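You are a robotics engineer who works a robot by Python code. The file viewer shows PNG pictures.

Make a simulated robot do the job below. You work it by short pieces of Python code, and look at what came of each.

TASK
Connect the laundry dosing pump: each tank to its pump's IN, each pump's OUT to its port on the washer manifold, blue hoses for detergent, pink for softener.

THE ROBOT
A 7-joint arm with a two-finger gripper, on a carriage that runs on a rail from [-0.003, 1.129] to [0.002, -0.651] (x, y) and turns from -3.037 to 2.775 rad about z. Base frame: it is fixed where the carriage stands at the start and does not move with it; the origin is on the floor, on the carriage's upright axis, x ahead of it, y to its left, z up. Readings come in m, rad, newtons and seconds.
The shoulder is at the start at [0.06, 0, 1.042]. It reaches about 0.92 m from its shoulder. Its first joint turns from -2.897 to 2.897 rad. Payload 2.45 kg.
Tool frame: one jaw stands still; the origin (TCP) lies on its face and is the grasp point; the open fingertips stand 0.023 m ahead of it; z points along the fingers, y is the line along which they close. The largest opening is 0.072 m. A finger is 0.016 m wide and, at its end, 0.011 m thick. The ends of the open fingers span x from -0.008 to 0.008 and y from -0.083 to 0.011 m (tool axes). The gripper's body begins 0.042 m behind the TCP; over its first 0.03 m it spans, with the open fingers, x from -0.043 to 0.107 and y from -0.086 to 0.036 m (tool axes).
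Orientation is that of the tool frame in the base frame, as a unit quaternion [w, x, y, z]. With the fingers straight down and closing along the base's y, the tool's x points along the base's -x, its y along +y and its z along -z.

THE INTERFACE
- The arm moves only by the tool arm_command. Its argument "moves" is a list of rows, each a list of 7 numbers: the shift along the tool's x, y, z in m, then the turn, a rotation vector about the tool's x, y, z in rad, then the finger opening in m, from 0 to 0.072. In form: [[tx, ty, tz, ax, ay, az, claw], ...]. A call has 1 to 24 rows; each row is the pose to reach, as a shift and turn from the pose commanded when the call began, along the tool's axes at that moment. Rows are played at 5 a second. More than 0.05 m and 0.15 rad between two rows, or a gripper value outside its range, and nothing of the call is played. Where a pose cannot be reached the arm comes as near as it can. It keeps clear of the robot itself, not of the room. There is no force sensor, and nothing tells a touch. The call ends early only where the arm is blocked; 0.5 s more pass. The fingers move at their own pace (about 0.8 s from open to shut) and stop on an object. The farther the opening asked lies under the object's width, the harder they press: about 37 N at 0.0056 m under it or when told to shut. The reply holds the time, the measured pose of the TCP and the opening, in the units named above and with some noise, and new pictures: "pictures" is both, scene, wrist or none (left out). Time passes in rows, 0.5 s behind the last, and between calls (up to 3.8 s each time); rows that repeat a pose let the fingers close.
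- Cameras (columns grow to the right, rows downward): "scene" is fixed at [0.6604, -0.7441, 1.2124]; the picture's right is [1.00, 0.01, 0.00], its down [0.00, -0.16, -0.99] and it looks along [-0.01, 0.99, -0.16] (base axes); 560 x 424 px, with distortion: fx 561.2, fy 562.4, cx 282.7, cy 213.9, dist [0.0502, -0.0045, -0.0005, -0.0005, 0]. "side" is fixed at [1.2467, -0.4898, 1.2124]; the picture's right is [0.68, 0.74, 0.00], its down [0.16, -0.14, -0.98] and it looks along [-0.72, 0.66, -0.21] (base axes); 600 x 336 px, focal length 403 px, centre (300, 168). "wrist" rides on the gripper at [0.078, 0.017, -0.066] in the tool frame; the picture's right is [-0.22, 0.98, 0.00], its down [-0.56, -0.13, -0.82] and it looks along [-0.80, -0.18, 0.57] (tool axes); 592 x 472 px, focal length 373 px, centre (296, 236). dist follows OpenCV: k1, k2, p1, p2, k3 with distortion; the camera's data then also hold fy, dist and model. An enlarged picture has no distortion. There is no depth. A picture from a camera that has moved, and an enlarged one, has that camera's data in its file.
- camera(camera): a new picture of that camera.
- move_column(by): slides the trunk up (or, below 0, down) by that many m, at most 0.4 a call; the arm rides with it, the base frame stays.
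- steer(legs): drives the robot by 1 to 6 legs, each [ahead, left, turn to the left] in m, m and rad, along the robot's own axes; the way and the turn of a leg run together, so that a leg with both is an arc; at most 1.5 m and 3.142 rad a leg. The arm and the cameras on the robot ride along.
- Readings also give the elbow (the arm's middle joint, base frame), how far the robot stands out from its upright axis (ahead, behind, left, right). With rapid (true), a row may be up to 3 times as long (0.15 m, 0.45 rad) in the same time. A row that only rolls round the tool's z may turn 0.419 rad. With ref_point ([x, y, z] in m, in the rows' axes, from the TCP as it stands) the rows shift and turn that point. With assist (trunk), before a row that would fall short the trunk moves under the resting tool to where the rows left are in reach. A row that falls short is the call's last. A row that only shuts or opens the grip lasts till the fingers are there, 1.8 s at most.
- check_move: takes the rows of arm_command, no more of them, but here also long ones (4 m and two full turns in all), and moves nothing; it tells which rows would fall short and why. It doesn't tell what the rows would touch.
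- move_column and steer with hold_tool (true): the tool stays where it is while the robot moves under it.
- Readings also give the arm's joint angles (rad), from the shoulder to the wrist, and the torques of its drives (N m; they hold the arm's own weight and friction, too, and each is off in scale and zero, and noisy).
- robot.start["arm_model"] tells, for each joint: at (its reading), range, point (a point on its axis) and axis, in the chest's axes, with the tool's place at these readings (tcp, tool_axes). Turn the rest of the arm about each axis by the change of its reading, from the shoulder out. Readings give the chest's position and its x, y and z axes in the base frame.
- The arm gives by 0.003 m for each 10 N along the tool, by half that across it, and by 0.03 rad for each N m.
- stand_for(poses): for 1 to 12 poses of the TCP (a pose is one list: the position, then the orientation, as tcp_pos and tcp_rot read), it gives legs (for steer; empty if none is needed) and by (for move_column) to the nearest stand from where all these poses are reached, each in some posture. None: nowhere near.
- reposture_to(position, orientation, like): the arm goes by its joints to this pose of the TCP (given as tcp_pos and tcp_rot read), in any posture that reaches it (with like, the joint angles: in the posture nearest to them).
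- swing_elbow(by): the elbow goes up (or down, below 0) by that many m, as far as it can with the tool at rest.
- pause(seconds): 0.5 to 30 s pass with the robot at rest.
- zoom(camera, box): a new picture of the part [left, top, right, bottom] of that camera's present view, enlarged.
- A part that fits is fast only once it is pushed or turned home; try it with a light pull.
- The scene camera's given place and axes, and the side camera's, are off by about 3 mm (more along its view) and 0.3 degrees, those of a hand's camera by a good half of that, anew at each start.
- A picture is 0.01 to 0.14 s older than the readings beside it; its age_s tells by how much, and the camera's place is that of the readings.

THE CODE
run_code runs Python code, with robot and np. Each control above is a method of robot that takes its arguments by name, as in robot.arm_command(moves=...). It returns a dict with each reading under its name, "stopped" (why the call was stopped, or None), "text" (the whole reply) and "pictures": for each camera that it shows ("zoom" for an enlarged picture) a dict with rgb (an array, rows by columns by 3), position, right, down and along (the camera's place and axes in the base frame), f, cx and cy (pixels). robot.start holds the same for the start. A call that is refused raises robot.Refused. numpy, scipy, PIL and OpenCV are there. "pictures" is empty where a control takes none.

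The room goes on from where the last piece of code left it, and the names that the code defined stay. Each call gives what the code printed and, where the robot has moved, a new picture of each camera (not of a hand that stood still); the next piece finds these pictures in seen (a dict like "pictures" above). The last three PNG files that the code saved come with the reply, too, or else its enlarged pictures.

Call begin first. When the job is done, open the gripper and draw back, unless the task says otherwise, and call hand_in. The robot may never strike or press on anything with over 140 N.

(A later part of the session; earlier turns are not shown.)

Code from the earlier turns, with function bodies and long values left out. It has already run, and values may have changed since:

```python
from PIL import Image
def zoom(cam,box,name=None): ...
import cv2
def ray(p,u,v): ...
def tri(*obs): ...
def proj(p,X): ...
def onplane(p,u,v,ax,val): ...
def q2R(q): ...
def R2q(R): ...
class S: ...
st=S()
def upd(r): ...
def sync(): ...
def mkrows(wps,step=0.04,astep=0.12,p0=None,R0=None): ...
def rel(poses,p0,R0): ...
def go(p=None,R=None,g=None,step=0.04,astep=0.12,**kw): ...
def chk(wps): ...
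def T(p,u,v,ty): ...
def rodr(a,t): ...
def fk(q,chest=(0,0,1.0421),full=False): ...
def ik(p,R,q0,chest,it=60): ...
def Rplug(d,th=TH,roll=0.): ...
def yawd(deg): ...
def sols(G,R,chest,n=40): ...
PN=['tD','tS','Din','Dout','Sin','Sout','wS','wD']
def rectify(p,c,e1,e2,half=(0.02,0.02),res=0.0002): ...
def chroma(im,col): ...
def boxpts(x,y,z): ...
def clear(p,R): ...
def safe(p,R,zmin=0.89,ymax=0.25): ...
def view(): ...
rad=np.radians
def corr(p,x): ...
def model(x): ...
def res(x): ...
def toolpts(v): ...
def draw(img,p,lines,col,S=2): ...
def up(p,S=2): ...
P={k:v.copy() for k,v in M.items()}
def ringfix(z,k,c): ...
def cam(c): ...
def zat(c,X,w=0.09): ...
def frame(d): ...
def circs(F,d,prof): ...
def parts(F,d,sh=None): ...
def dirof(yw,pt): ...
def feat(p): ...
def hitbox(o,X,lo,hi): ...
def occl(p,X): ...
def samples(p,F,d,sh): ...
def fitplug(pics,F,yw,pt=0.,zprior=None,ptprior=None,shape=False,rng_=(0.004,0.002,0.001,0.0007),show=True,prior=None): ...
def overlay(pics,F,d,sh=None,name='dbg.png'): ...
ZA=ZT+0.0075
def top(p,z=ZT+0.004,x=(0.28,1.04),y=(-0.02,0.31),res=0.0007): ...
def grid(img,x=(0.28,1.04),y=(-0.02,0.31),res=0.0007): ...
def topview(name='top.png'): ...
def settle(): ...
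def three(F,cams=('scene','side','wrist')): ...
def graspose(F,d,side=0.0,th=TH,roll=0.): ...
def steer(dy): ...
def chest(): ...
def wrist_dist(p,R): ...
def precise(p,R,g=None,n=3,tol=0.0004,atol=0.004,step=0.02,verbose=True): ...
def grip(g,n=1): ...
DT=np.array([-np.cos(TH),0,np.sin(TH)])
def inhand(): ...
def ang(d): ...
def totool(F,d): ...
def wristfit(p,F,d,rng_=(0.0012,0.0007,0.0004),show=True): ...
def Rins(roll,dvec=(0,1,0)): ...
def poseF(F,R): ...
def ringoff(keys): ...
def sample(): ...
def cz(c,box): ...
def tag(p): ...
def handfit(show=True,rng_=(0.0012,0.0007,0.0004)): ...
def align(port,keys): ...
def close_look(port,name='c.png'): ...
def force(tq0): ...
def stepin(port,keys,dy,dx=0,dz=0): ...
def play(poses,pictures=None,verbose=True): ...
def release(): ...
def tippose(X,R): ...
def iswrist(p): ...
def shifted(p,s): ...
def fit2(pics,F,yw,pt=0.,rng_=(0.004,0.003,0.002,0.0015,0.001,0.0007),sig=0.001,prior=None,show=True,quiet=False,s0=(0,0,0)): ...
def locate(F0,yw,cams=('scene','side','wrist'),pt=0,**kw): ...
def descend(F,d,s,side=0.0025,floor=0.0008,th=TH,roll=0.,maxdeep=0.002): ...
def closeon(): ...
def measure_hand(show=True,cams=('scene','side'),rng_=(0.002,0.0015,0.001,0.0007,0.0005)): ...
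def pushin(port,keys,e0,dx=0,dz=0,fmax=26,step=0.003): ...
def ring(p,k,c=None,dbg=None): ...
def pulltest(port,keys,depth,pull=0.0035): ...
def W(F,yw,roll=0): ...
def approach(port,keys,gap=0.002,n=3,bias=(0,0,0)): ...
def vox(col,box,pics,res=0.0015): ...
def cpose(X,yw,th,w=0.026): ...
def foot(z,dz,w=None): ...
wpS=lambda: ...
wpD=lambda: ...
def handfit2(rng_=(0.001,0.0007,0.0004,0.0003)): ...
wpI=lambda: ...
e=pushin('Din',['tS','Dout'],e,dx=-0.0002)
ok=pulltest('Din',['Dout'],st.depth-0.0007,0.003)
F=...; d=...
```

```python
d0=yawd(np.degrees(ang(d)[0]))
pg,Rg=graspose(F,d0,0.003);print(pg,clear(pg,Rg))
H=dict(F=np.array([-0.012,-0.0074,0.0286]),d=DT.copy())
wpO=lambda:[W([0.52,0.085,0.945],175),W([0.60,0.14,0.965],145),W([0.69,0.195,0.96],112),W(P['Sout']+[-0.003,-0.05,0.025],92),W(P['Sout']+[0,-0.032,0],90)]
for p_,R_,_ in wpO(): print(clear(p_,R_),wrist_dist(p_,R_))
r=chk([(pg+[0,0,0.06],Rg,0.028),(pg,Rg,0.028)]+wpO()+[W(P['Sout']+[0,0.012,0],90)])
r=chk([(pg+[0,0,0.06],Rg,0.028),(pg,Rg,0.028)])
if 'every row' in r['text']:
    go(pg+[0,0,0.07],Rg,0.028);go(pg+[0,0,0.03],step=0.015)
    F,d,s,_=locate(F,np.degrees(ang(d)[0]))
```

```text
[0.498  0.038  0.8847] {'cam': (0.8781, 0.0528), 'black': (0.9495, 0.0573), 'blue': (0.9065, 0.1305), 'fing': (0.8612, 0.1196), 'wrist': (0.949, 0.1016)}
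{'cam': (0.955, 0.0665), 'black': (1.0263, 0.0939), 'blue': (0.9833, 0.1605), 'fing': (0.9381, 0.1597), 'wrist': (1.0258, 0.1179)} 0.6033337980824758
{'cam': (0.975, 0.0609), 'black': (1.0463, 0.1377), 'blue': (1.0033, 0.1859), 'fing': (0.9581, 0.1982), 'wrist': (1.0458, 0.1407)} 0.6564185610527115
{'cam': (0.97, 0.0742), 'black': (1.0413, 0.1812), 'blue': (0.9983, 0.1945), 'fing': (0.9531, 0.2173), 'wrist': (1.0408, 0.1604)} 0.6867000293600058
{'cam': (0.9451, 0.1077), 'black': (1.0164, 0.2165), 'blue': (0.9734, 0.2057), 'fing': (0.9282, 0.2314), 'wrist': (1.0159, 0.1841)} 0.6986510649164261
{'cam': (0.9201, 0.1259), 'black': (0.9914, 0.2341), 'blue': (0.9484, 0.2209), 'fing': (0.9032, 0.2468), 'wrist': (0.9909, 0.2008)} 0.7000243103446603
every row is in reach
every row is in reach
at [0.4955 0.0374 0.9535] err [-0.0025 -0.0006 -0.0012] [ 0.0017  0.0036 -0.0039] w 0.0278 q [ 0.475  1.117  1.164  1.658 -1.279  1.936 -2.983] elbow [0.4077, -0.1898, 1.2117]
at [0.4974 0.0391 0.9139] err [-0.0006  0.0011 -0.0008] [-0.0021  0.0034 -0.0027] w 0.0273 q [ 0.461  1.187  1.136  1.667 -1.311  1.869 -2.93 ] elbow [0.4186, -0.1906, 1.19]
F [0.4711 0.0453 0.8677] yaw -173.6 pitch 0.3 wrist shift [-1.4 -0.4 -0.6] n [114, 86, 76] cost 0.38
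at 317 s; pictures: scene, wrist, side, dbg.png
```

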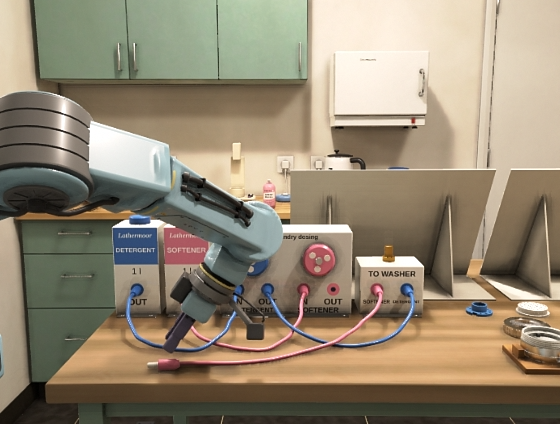

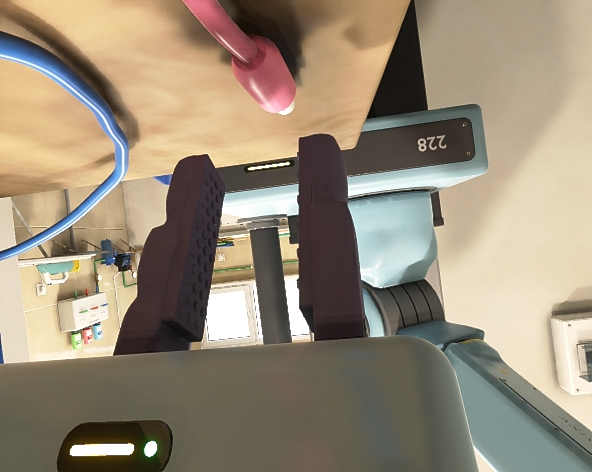

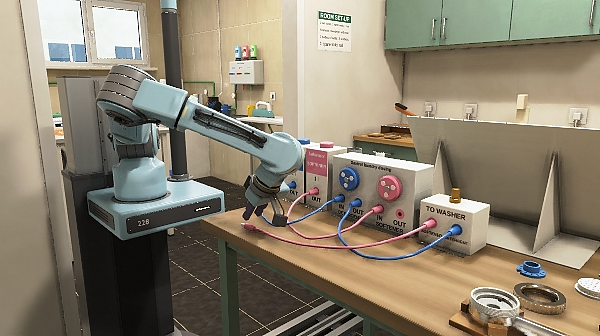

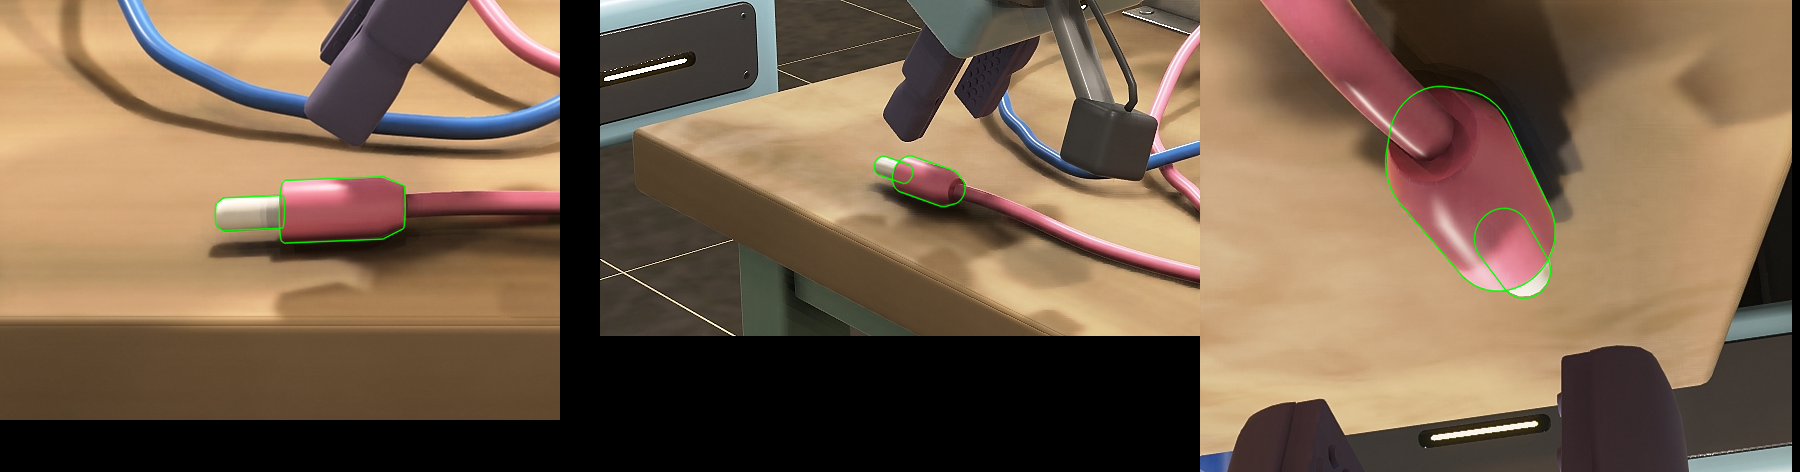

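```python
SG=0.0148
d0=yawd(np.degrees(ang(d)[0]))
Rg=descend(F,d0,s,floor=0.0006)
closeon()
H=dict(F=np.array([-0.0125,-0.0075,0.029]),d=DT.copy())
go(st.p+[0.015,0.008,0.045],step=0.012)
Ft,dt=measure_hand()
```

```text
move [ -0.5912  -0.7244 -30.0448] rot [ 0.0013 -0.002  -0.0005] dz -0.0006712370016351832
at [0.4973 0.0378 0.8842] err [-0.0001  0.0005 -0.0004] [-0.0002  0.0035 -0.0033] w 0.0273 q [ 0.457  1.244  1.117  1.667 -1.344  1.829 -2.902] elbow [0.4265, -0.1908, 1.1653]
width 0.0192 tcp [0.497  0.0384 0.8839]
width 0.0132 tcp [0.497  0.0384 0.8839]
at [0.5139 0.0473 0.9289] err [ 0.0017  0.0006 -0.0007] [ 0.0004  0.0035 -0.0014] w 0.0132 q [ 0.424  1.171  1.124  1.595 -1.306  1.92  -2.986] elbow [0.4221, -0.171, 1.1927]
F [0.4861 0.0515 0.9123] yaw -173.8 pitch -0.6 wrist shift [-0.9 -0.1 -0.3] n [70, 21, 19] cost 0.34
  tool F [-13.4175  -7.6393  29.1646] tip [-26.4062  -7.7326  38.5072] tilt 35.7 lat -0.3
at 322 s; pictures: scene, wrist, side, dbg.png
```

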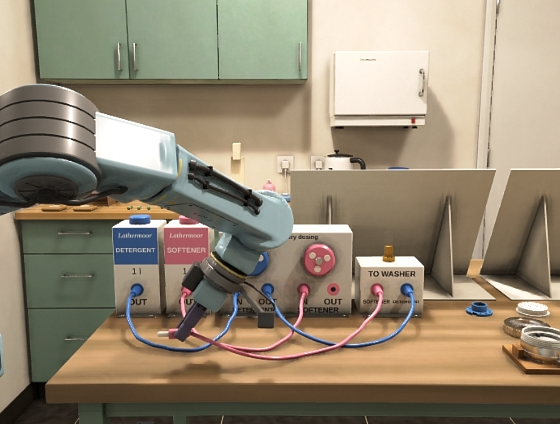

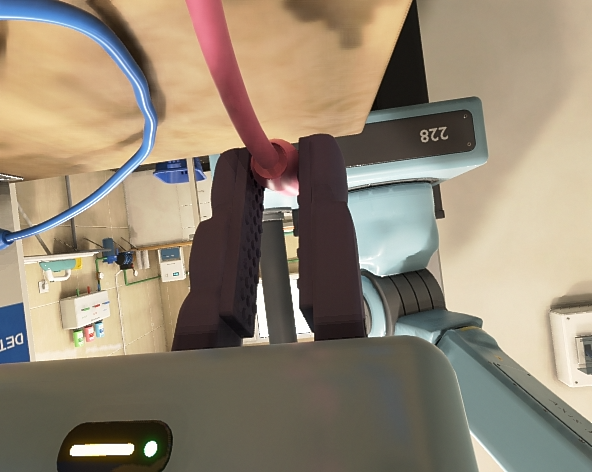

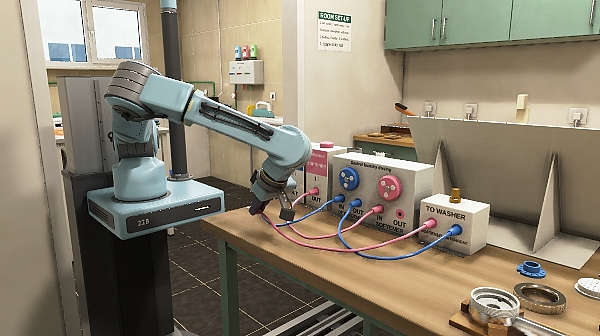

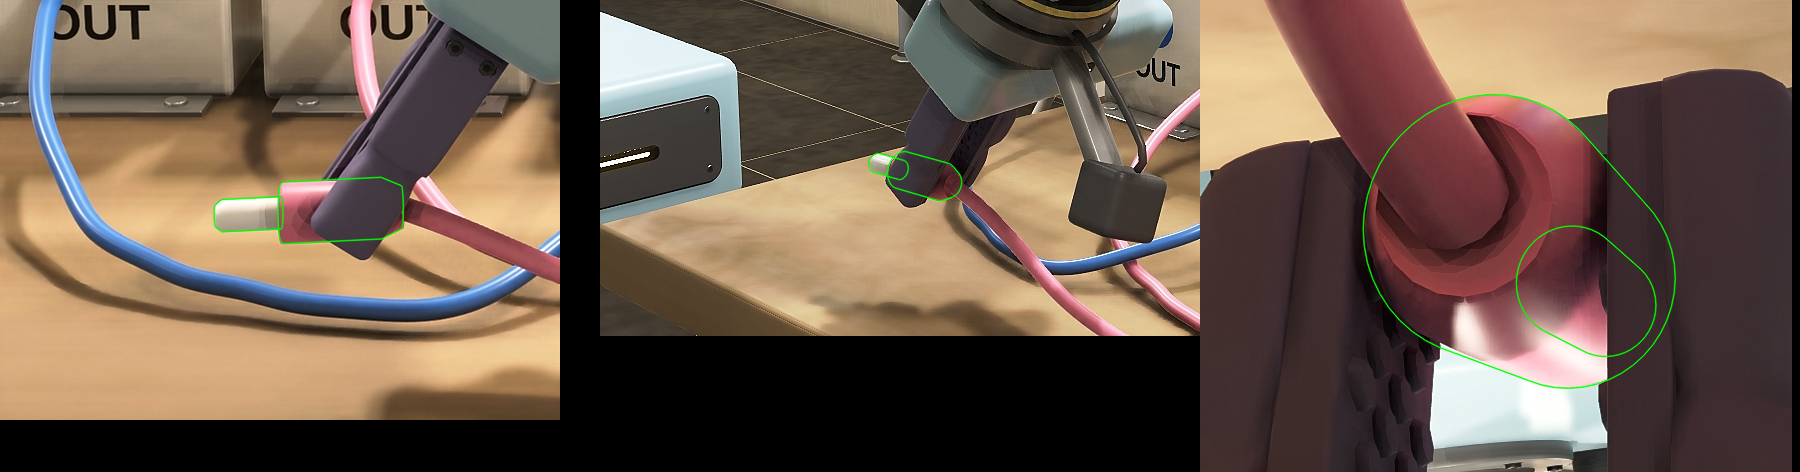

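```python
H['F'],H['d']=Ft,dt
r=chk(wpO()+[W(P['Sout']+[0,0.012,0],90)])
if 'every row' in r['text']:
    play(mkrows(wpO(),0.012,0.07))
    H['F']=handfit2()
    e=align('Sout',['Sin','wS'])
```

```text
every row is in reach
at [0.7385 0.2251 0.9257] err [ 0.0005 -0.0002 -0.0002] [-0.0042 -0.0009 -0.0018] w 0.0132 q [ 0.094  1.395  1.18   0.831 -0.972  1.251 -1.435] elbow [0.4639, -0.0534, 1.1082]
F [0.7464 0.2539 0.9085] yaw 89.5 pitch -0.4 n [15] cost 0.25 {}
  in-hand F [-13.5452  -7.652   29.3194] change [-0.1277 -0.0127  0.1548]
Sin tip-port mm [  0.47 -16.09  -1.14] dir [ 0.0086  0.9999 -0.0067] r 11.95 rms 0.3
wS tip-port mm [  1.75 -15.04  -1.46] dir [ 0.0086  0.9999 -0.0067] r 12.02 rms 0.24
at 329 s; pictures: scene, wrist, side, dbg.png
```

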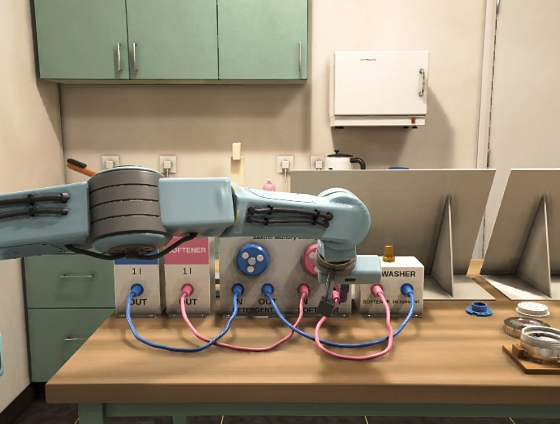

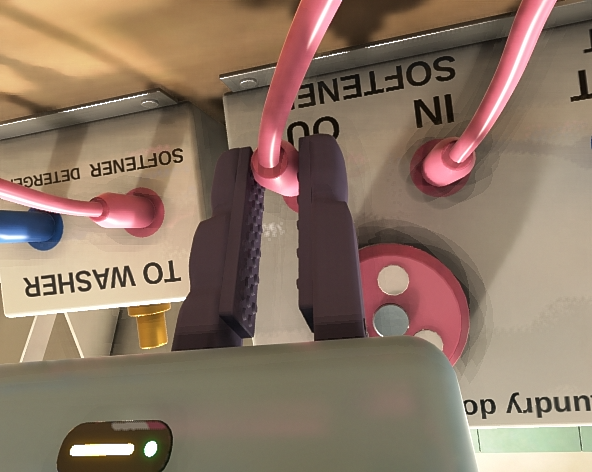

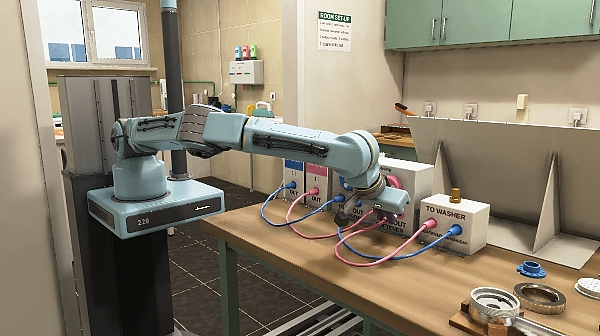

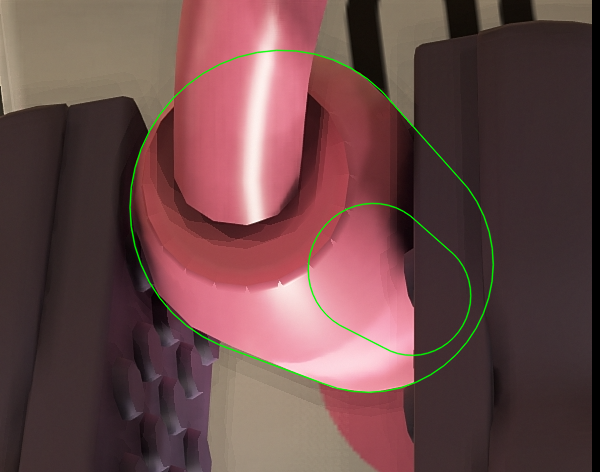

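```python
go(st.p,rodr(np.array([0,0,1.]),0.004)@rodr(np.array([1.,0,0]),0.006)@st.R,verbose=False)
e=approach('Sout',['Sin','wS'],bias=(0.0,0,-0.0001));close_look('Sout')
tq0=np.array(st.r['joint torques']);print(st.pm-st.p)
```

```text
Sin tip-port mm [  0.32 -15.47  -1.  ] dir [0.0066 1.     0.0007] r 11.89 rms 0.22
wS tip-port mm [  1.58 -14.74  -1.3 ] dir [0.0066 1.     0.0007] r 11.94 rms 0.31
Sin tip-port mm [-0.81 -4.69 -0.37] dir [0.0063 1.     0.0015] r 11.92 rms 0.36
wS tip-port mm [ 0.42 -4.45 -0.52] dir [0.0063 1.     0.0015] r 11.93 rms 0.3
Sin tip-port mm [-0.82 -3.4  -0.21] dir [0.007  1.     0.0033] r 11.88 rms 0.39
wS tip-port mm [ 0.49 -2.89 -0.75] dir [0.007  1.     0.0033] r 11.91 rms 0.26
Sin tip-port mm [-0.8  -2.45 -0.29] dir [0.0085 1.     0.0011] r 11.95 rms 0.29
wS tip-port mm [ 0.56 -1.38 -0.72] dir [0.0085 1.     0.0011] r 12.03 rms 0.26
approach result [-0.1189 -1.9126 -0.5041]
[ 0.0004  0.0002 -0.0028]
at 332 s; pictures: scene, wrist, side, c.png
```

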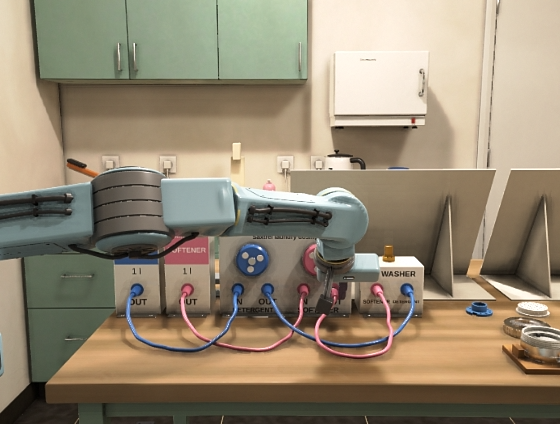

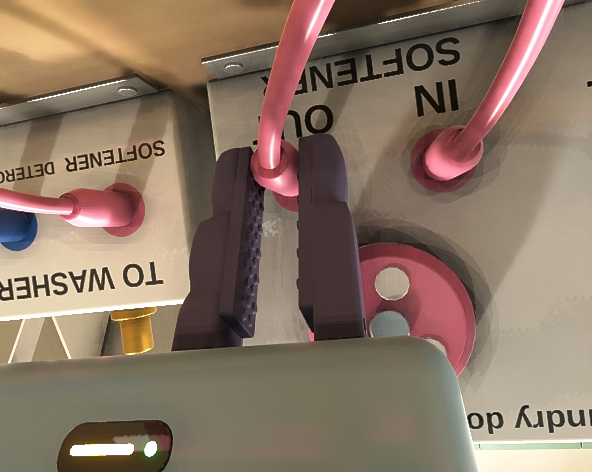

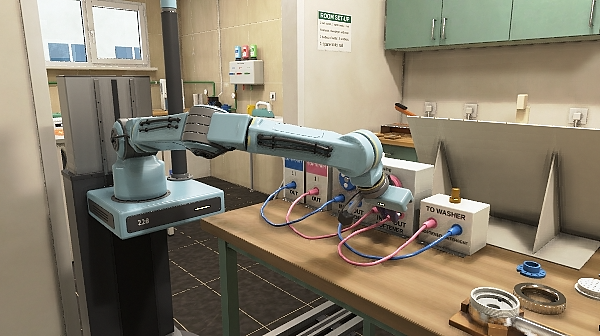

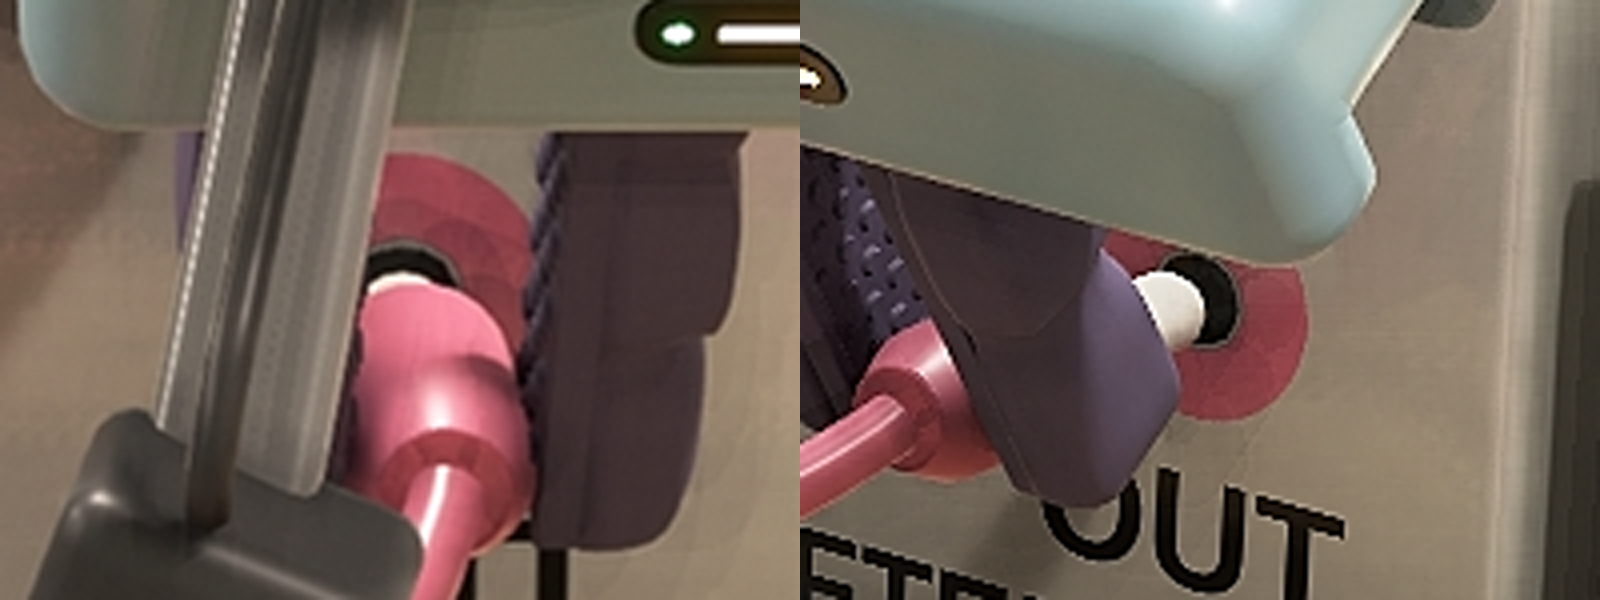

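```python
e=pushin('Sout',['Sin','wS'],e,dz=0.0003)
close_look('Sout')
```

```text
dy 0.003 read-cmd [-2.1  0.6 -1.5] F [-0.3  0.3  0.1] dtq [-0.4  -1.38 -0.01  0.31 -0.02  0.01 -0.02] w 0.0132
Sin tip-port mm [-0.95  1.41  0.61] dir [0.0057 1.     0.0018] r 11.99 rms 0.31
wS tip-port mm [0.34 1.79 0.16] dir [0.0057 1.     0.0018] r 12.01 rms 0.21
dy 0.003 read-cmd [-0.1 -0.1 -2. ] F [-0.5  1.   0.1] dtq [-1.37 -1.27  0.05  0.29  0.04  0.12 -0.15] w 0.0132
Sin tip-port mm [-0.64  3.6   0.2 ] dir [ 0.0089  1.     -0.0005] r 11.93 rms 0.28
wS tip-port mm [ 0.83  4.58 -0.17] dir [ 0.0089  1.     -0.0005] r 12.0 rms 0.23
dy 0.003 read-cmd [-0.5 -1.4 -2. ] F [-0.3  2.9  0.3] dtq [-1.72 -1.19  1.05  1.18  0.36 -0.14 -0.01] w 0.0132
Sin tip-port mm [-0.49  5.55 -0.01] dir [ 0.0081  1.     -0.0002] r 11.89 rms 0.33
wS tip-port mm [ 0.76  6.19 -0.41] dir [ 0.0081  1.     -0.0002] r 11.93 rms 0.3
dy 0.003 read-cmd [ 0.5 -2.2 -1.1] F [0.4 3.2 0.3] dtq [-2.2  -0.35  0.76  0.46  0.41 -0.12  0.04] w 0.0132
Sin tip-port mm [-0.46  7.66 -0.  ] dir [ 0.0084  1.     -0.0005] r 11.88 rms 0.26
wS tip-port mm [ 0.9   8.66 -0.35] dir [ 0.0084  1.     -0.0005] r 11.96 rms 0.32
dy 0.003 read-cmd [ 1.5 -2.1 -2. ] F [1.  5.1 1.3] dtq [-3.68 -2.69  0.95  0.47  0.61 -0.26 -0.04] w 0.0132
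Sin tip-port mm [-0.47 10.36 -0.02] dir [ 0.0065  1.     -0.0025] r 11.9 rms 0.29
wS tip-port mm [ 0.74 10.84 -0.31] dir [ 0.0065  1.     -0.0025] r 11.93 rms 0.25
dy 0.003 read-cmd [-0.3 -2.6 -1.8] F [1.9 8.  2.8] dtq [-5.83 -3.86  1.95  0.32  1.05 -0.42 -0.13] w 0.0132
Sin tip-port mm [-0.41 11.18 -0.05] dir [ 0.0082  0.9999 -0.0086] r 11.85 rms 0.36
wS tip-port mm [ 0.87 12.23 -0.35] dir [ 0.0082  0.9999 -0.0086] r 11.93 rms 0.27
dy 0.003 read-cmd [-0.7 -4.2 -2.5] F [2.7 9.9 1.2] dtq [-6.21 -1.69  2.57  0.96  1.1  -0.64  0.  ] w 0.0132
Sin tip-port mm [-0.36 14.15 -0.09] dir [ 0.0097  0.9999 -0.0052] r 11.91 rms 0.31
wS tip-port mm [ 1.01 15.47 -0.24] dir [ 0.0097  0.9999 -0.0052] r 12.01 rms 0.29
dy 0.003 read-cmd [ 0.8 -5.1 -1.8] F [ 2.1 10.5  1.2] dtq [-6.89 -2.06  2.34  1.25  1.26 -0.55 -0.01] w 0.0132
Sin tip-port mm [-0.42 16.83 -0.06] dir [ 0.0076  1.     -0.0044] r 11.8 rms 0.35
wS tip-port mm [ 0.85 17.21 -0.26] dir [ 0.0076  1.     -0.0044] r 11.83 rms 0.22
dy 0.003 read-cmd [ 0.8 -8.  -1.7] F [ 5.1 16.4  1. ] dtq [-9.75 -2.25  4.02  1.74  1.69 -1.22 -0.02] w 0.0132
Sin tip-port mm [-0.38 16.66 -0.07] dir [ 0.008   0.9999 -0.0076] r 11.78 rms 0.35
wS tip-port mm [ 0.9  17.33 -0.33] dir [ 0.008   0.9999 -0.0076] r 11.83 rms 0.32
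SEATED
[[ 1.6043  0.3174 -0.5169]
 [ 4.0891  1.0486 -0.0017]
 [ 5.871   2.9477  1.2164]
 [ 8.1608  3.2367  1.9266]
 [10.5993  5.0845  2.4881]
 [11.7025  8.0472  4.3849]
 [14.8097  9.9049  4.2778]
 [17.0233 10.4866  5.0641]
 [16.9935 16.4372  8.0939]]
at 337 s; pictures: scene, wrist, side, c.png
```

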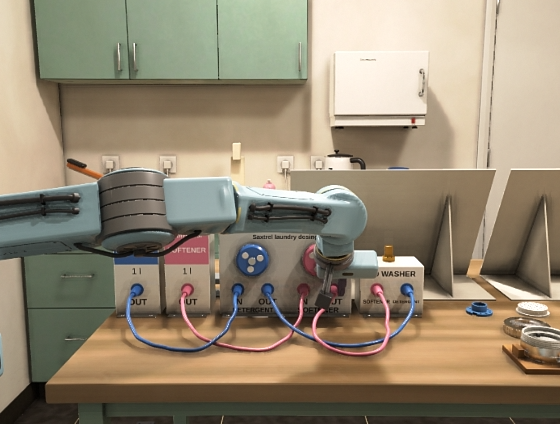

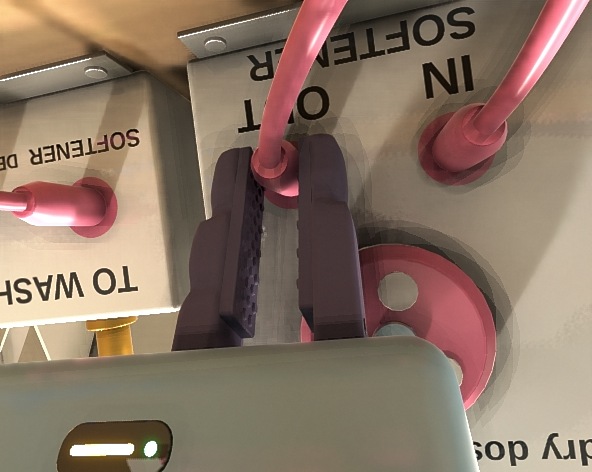

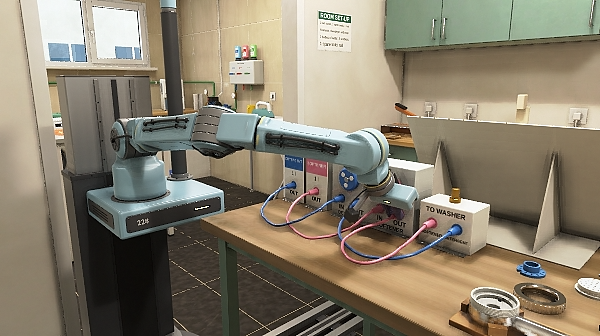

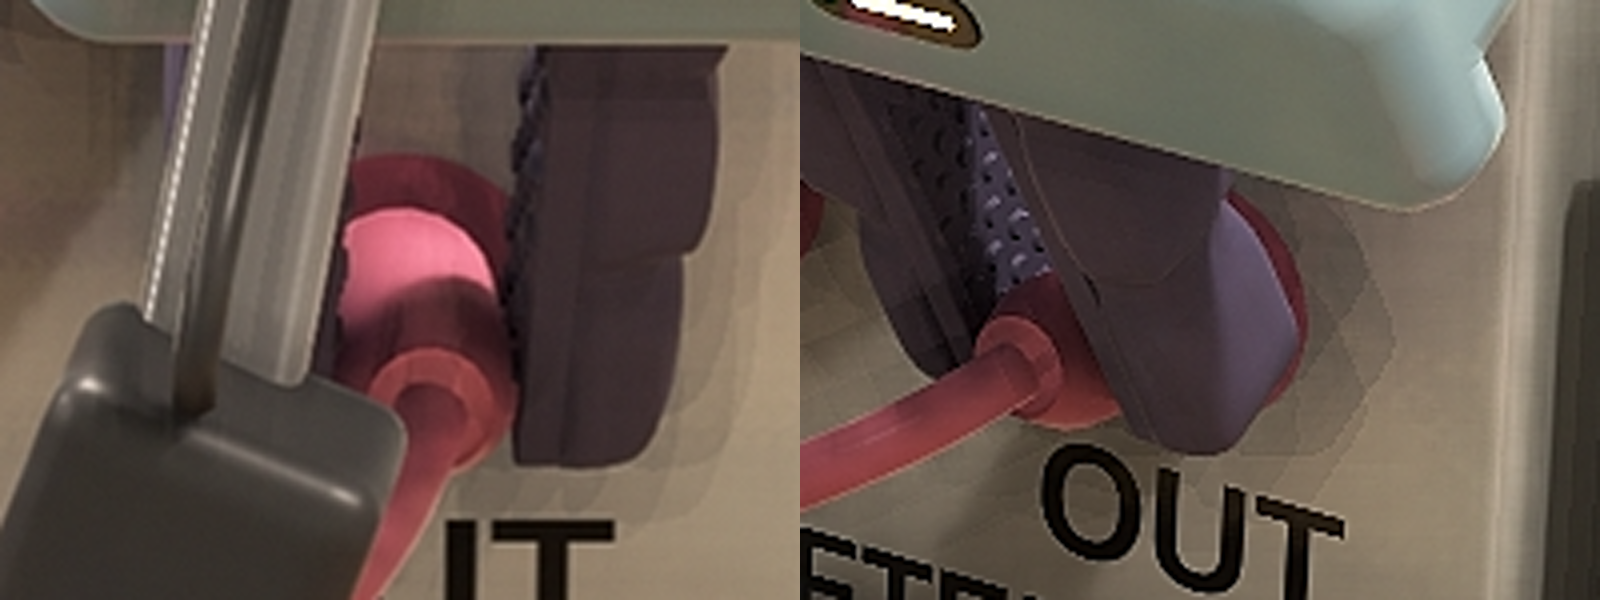

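```python
ok=pulltest('Sout',['Sin','wS'],st.depth-0.0007,0.0035)
if ok:
    release()
    go([0.62,0.05,1.12],Rplug(yawd(80),rad(10),0),0.072)
    go([0.47,-0.16,1.2],Rplug(yawd(20),rad(0),0),0.072)
    robot.pause(seconds=5)
    rows=[]
    for c in ('scene','side'):
        ims=[]
        for k in PN:
            z=zat(c,P[k]);u,v=np.round(proj(z,P[k])[0]).astype(int)
            im=np.pad(z['rgb'],((200,200),(200,200),(0,0)))[v+200-50:v+200+60,u+200-65:u+200+45]
            im=cv2.resize(im,(330,330),interpolation=cv2.INTER_CUBIC);cv2.putText(im,k,(5,22),0,0.7,(0,255,0),2);ims.append(im)
        rows+= [np.hstack(ims[:4]),np.hstack(ims[4:])]
    Image.fromarray(np.vstack(rows)).save('all.png')
    z=cz('scene',[100,190,440,400]);Image.fromarray(up(z)).save('z.png')
    topview()
```

```text
dy -0.008793917284168506 read-cmd [ 0.8  0.7 -2. ] F [-0.9  0.6  1.3] dtq [-0.73 -1.05  0.09  0.19  0.37  0.1  -0.07] w 0.0132
Sin tip-port mm [-0.47 16.8   0.04] dir [ 0.0057  1.     -0.0026] r 11.92 rms 0.33
wS tip-port mm [ 1.01 17.48 -0.41] dir [ 0.0057  1.     -0.0026] r 11.97 rms 0.3
dy -0.0035 read-cmd [ 0.   3.2 -2. ] F [-6.4 -7.7 -0.7] dtq [ 3.38  0.42 -1.73  1.   -0.59  1.2  -0.14] w 0.0132
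Sin tip-port mm [-0.48 16.54  0.21] dir [0.0095 0.9999 0.0079] r 11.88 rms 0.31
wS tip-port mm [ 0.79 17.26 -0.41] dir [0.0095 0.9999 0.0079] r 11.94 rms 0.28
dy 0.004 read-cmd [ 0.2 -0.8 -1.8] F [-1.8 -2.1  1.3] dtq [ 0.48 -2.38 -0.52 -0.02 -0.09  0.33 -0.04] w 0.0132
Sin tip-port mm [-0.51 16.52  0.03] dir [0.0065 1.     0.0029] r 11.95 rms 0.37
wS tip-port mm [ 0.87 17.21 -0.29] dir [0.0065 1.     0.0029] r 12.0 rms 0.2
PULL moved mm -0.24306860568021338
width 0.0278 tcp [0.7371 0.2564 0.9261]
at [0.7336 0.2112 1.0102] err [-0.0008  0.0011 -0.0019] [-0.0026 -0.0023 -0.0062] w 0.0271 q [ 0.117  1.257  1.18   0.824 -0.929  1.382 -1.463] elbow [0.4503, -0.0601, 1.1561]
at [0.6205 0.0503 1.1181] err [ 0.0005  0.0003 -0.0019] [ 0.003  -0.0007  0.0012] w 0.0715 q [ 0.464  0.763  1.089  1.382 -0.979  1.503 -1.243] elbow [0.3361, -0.1509, 1.3242]
at [ 0.4674 -0.1589  1.2001] err [-0.0026  0.0011  0.0001] [-0.0039 -0.0007 -0.0033] w 0.0715 q [ 1.107  0.264  1.047  1.712 -0.696  1.55  -0.812] elbow [0.1475, -0.147, 1.4324]
at 351 s; pictures: scene, wrist, side, all.png, z.png, top.png
```

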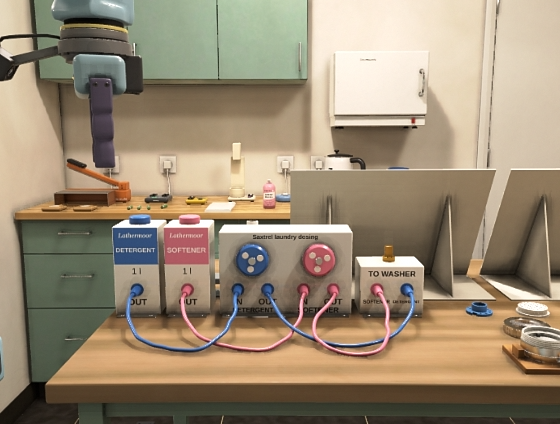

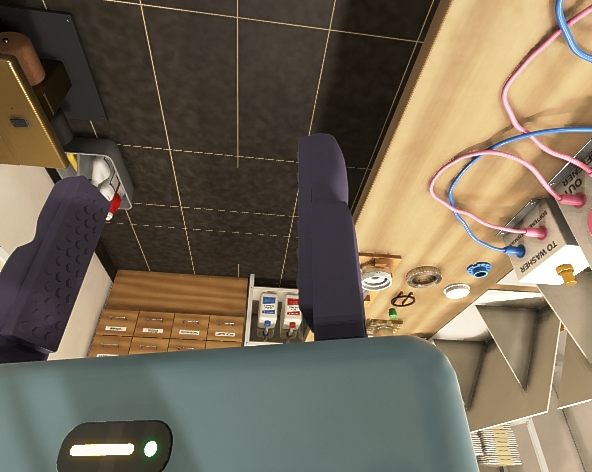

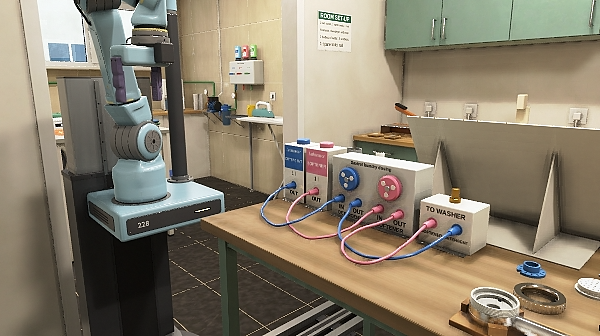

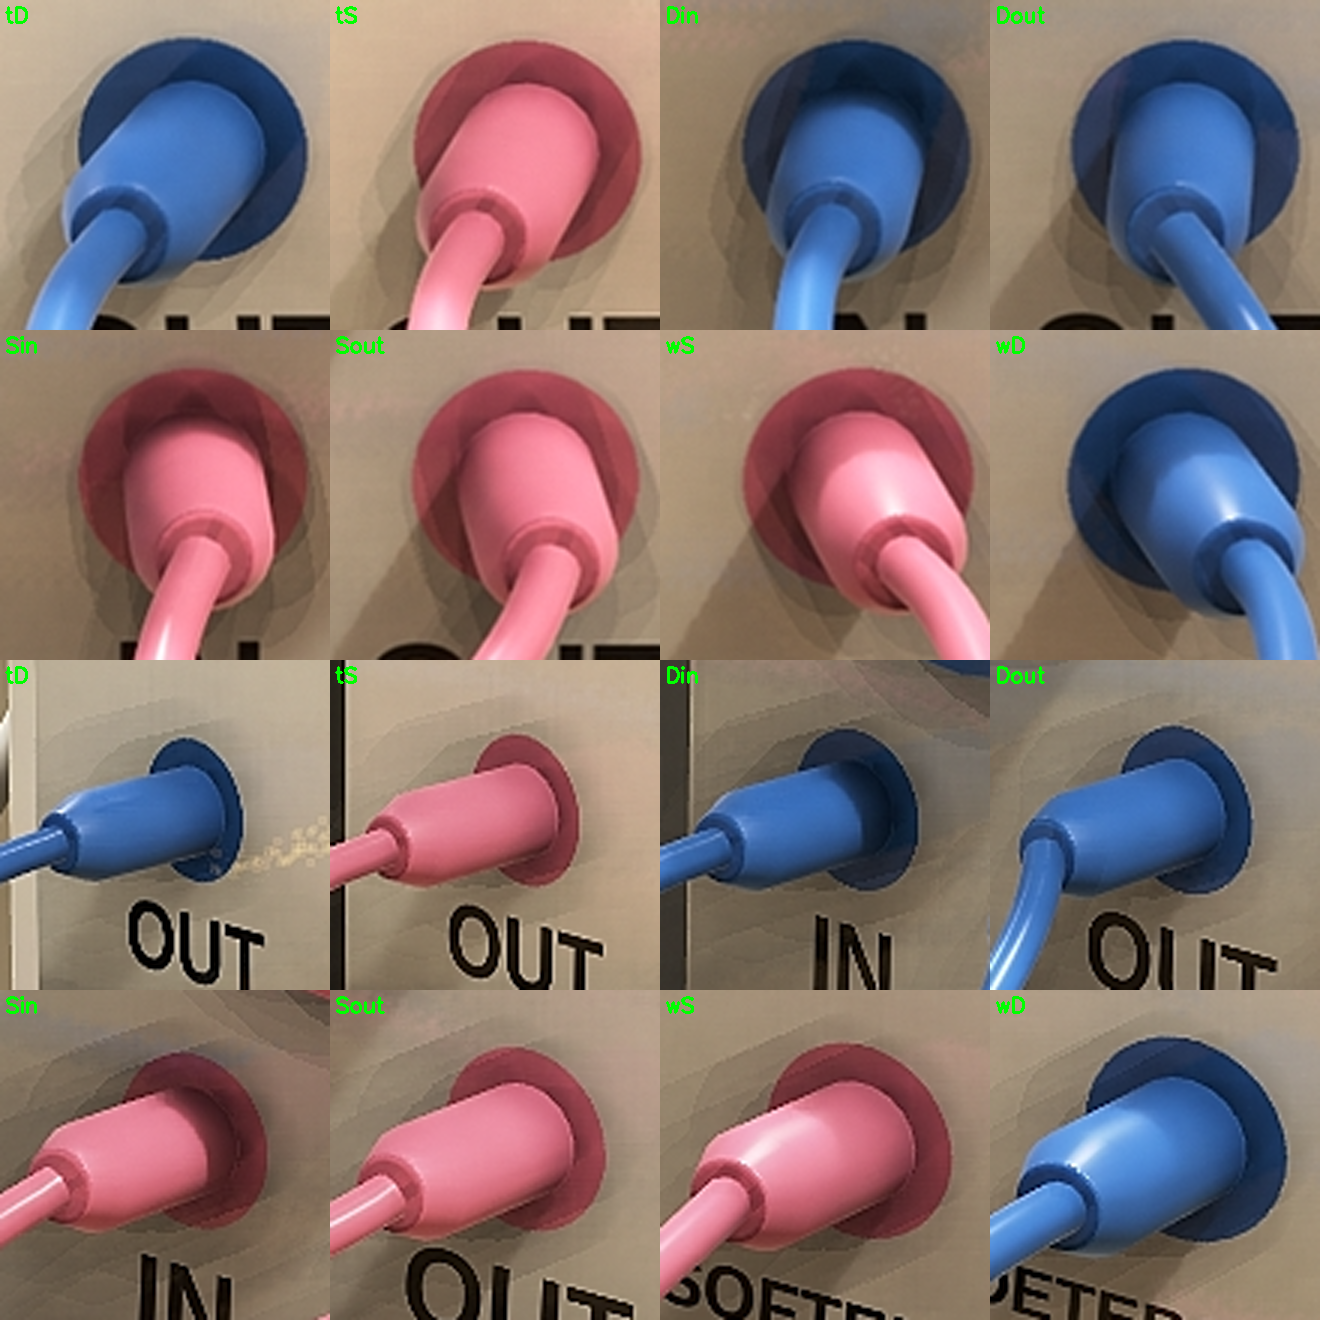

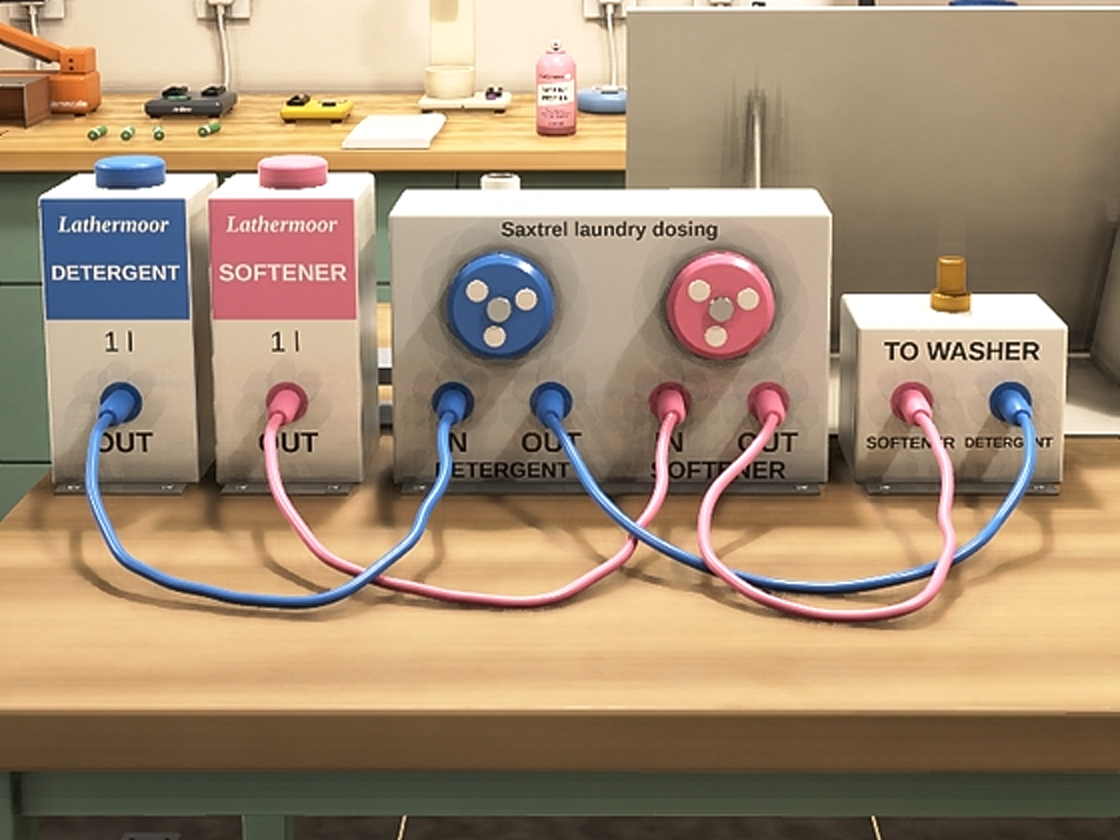

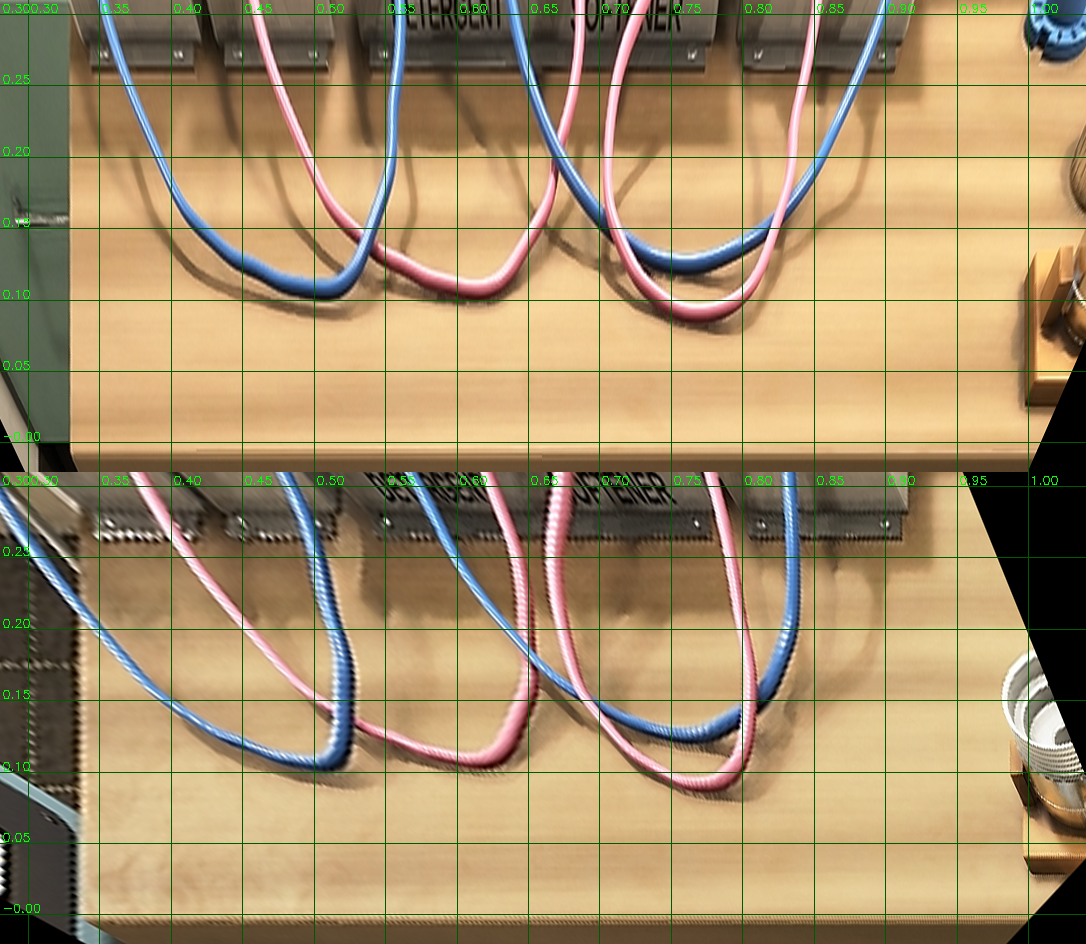

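Request:
hand_in()

```text
Handed in.
```

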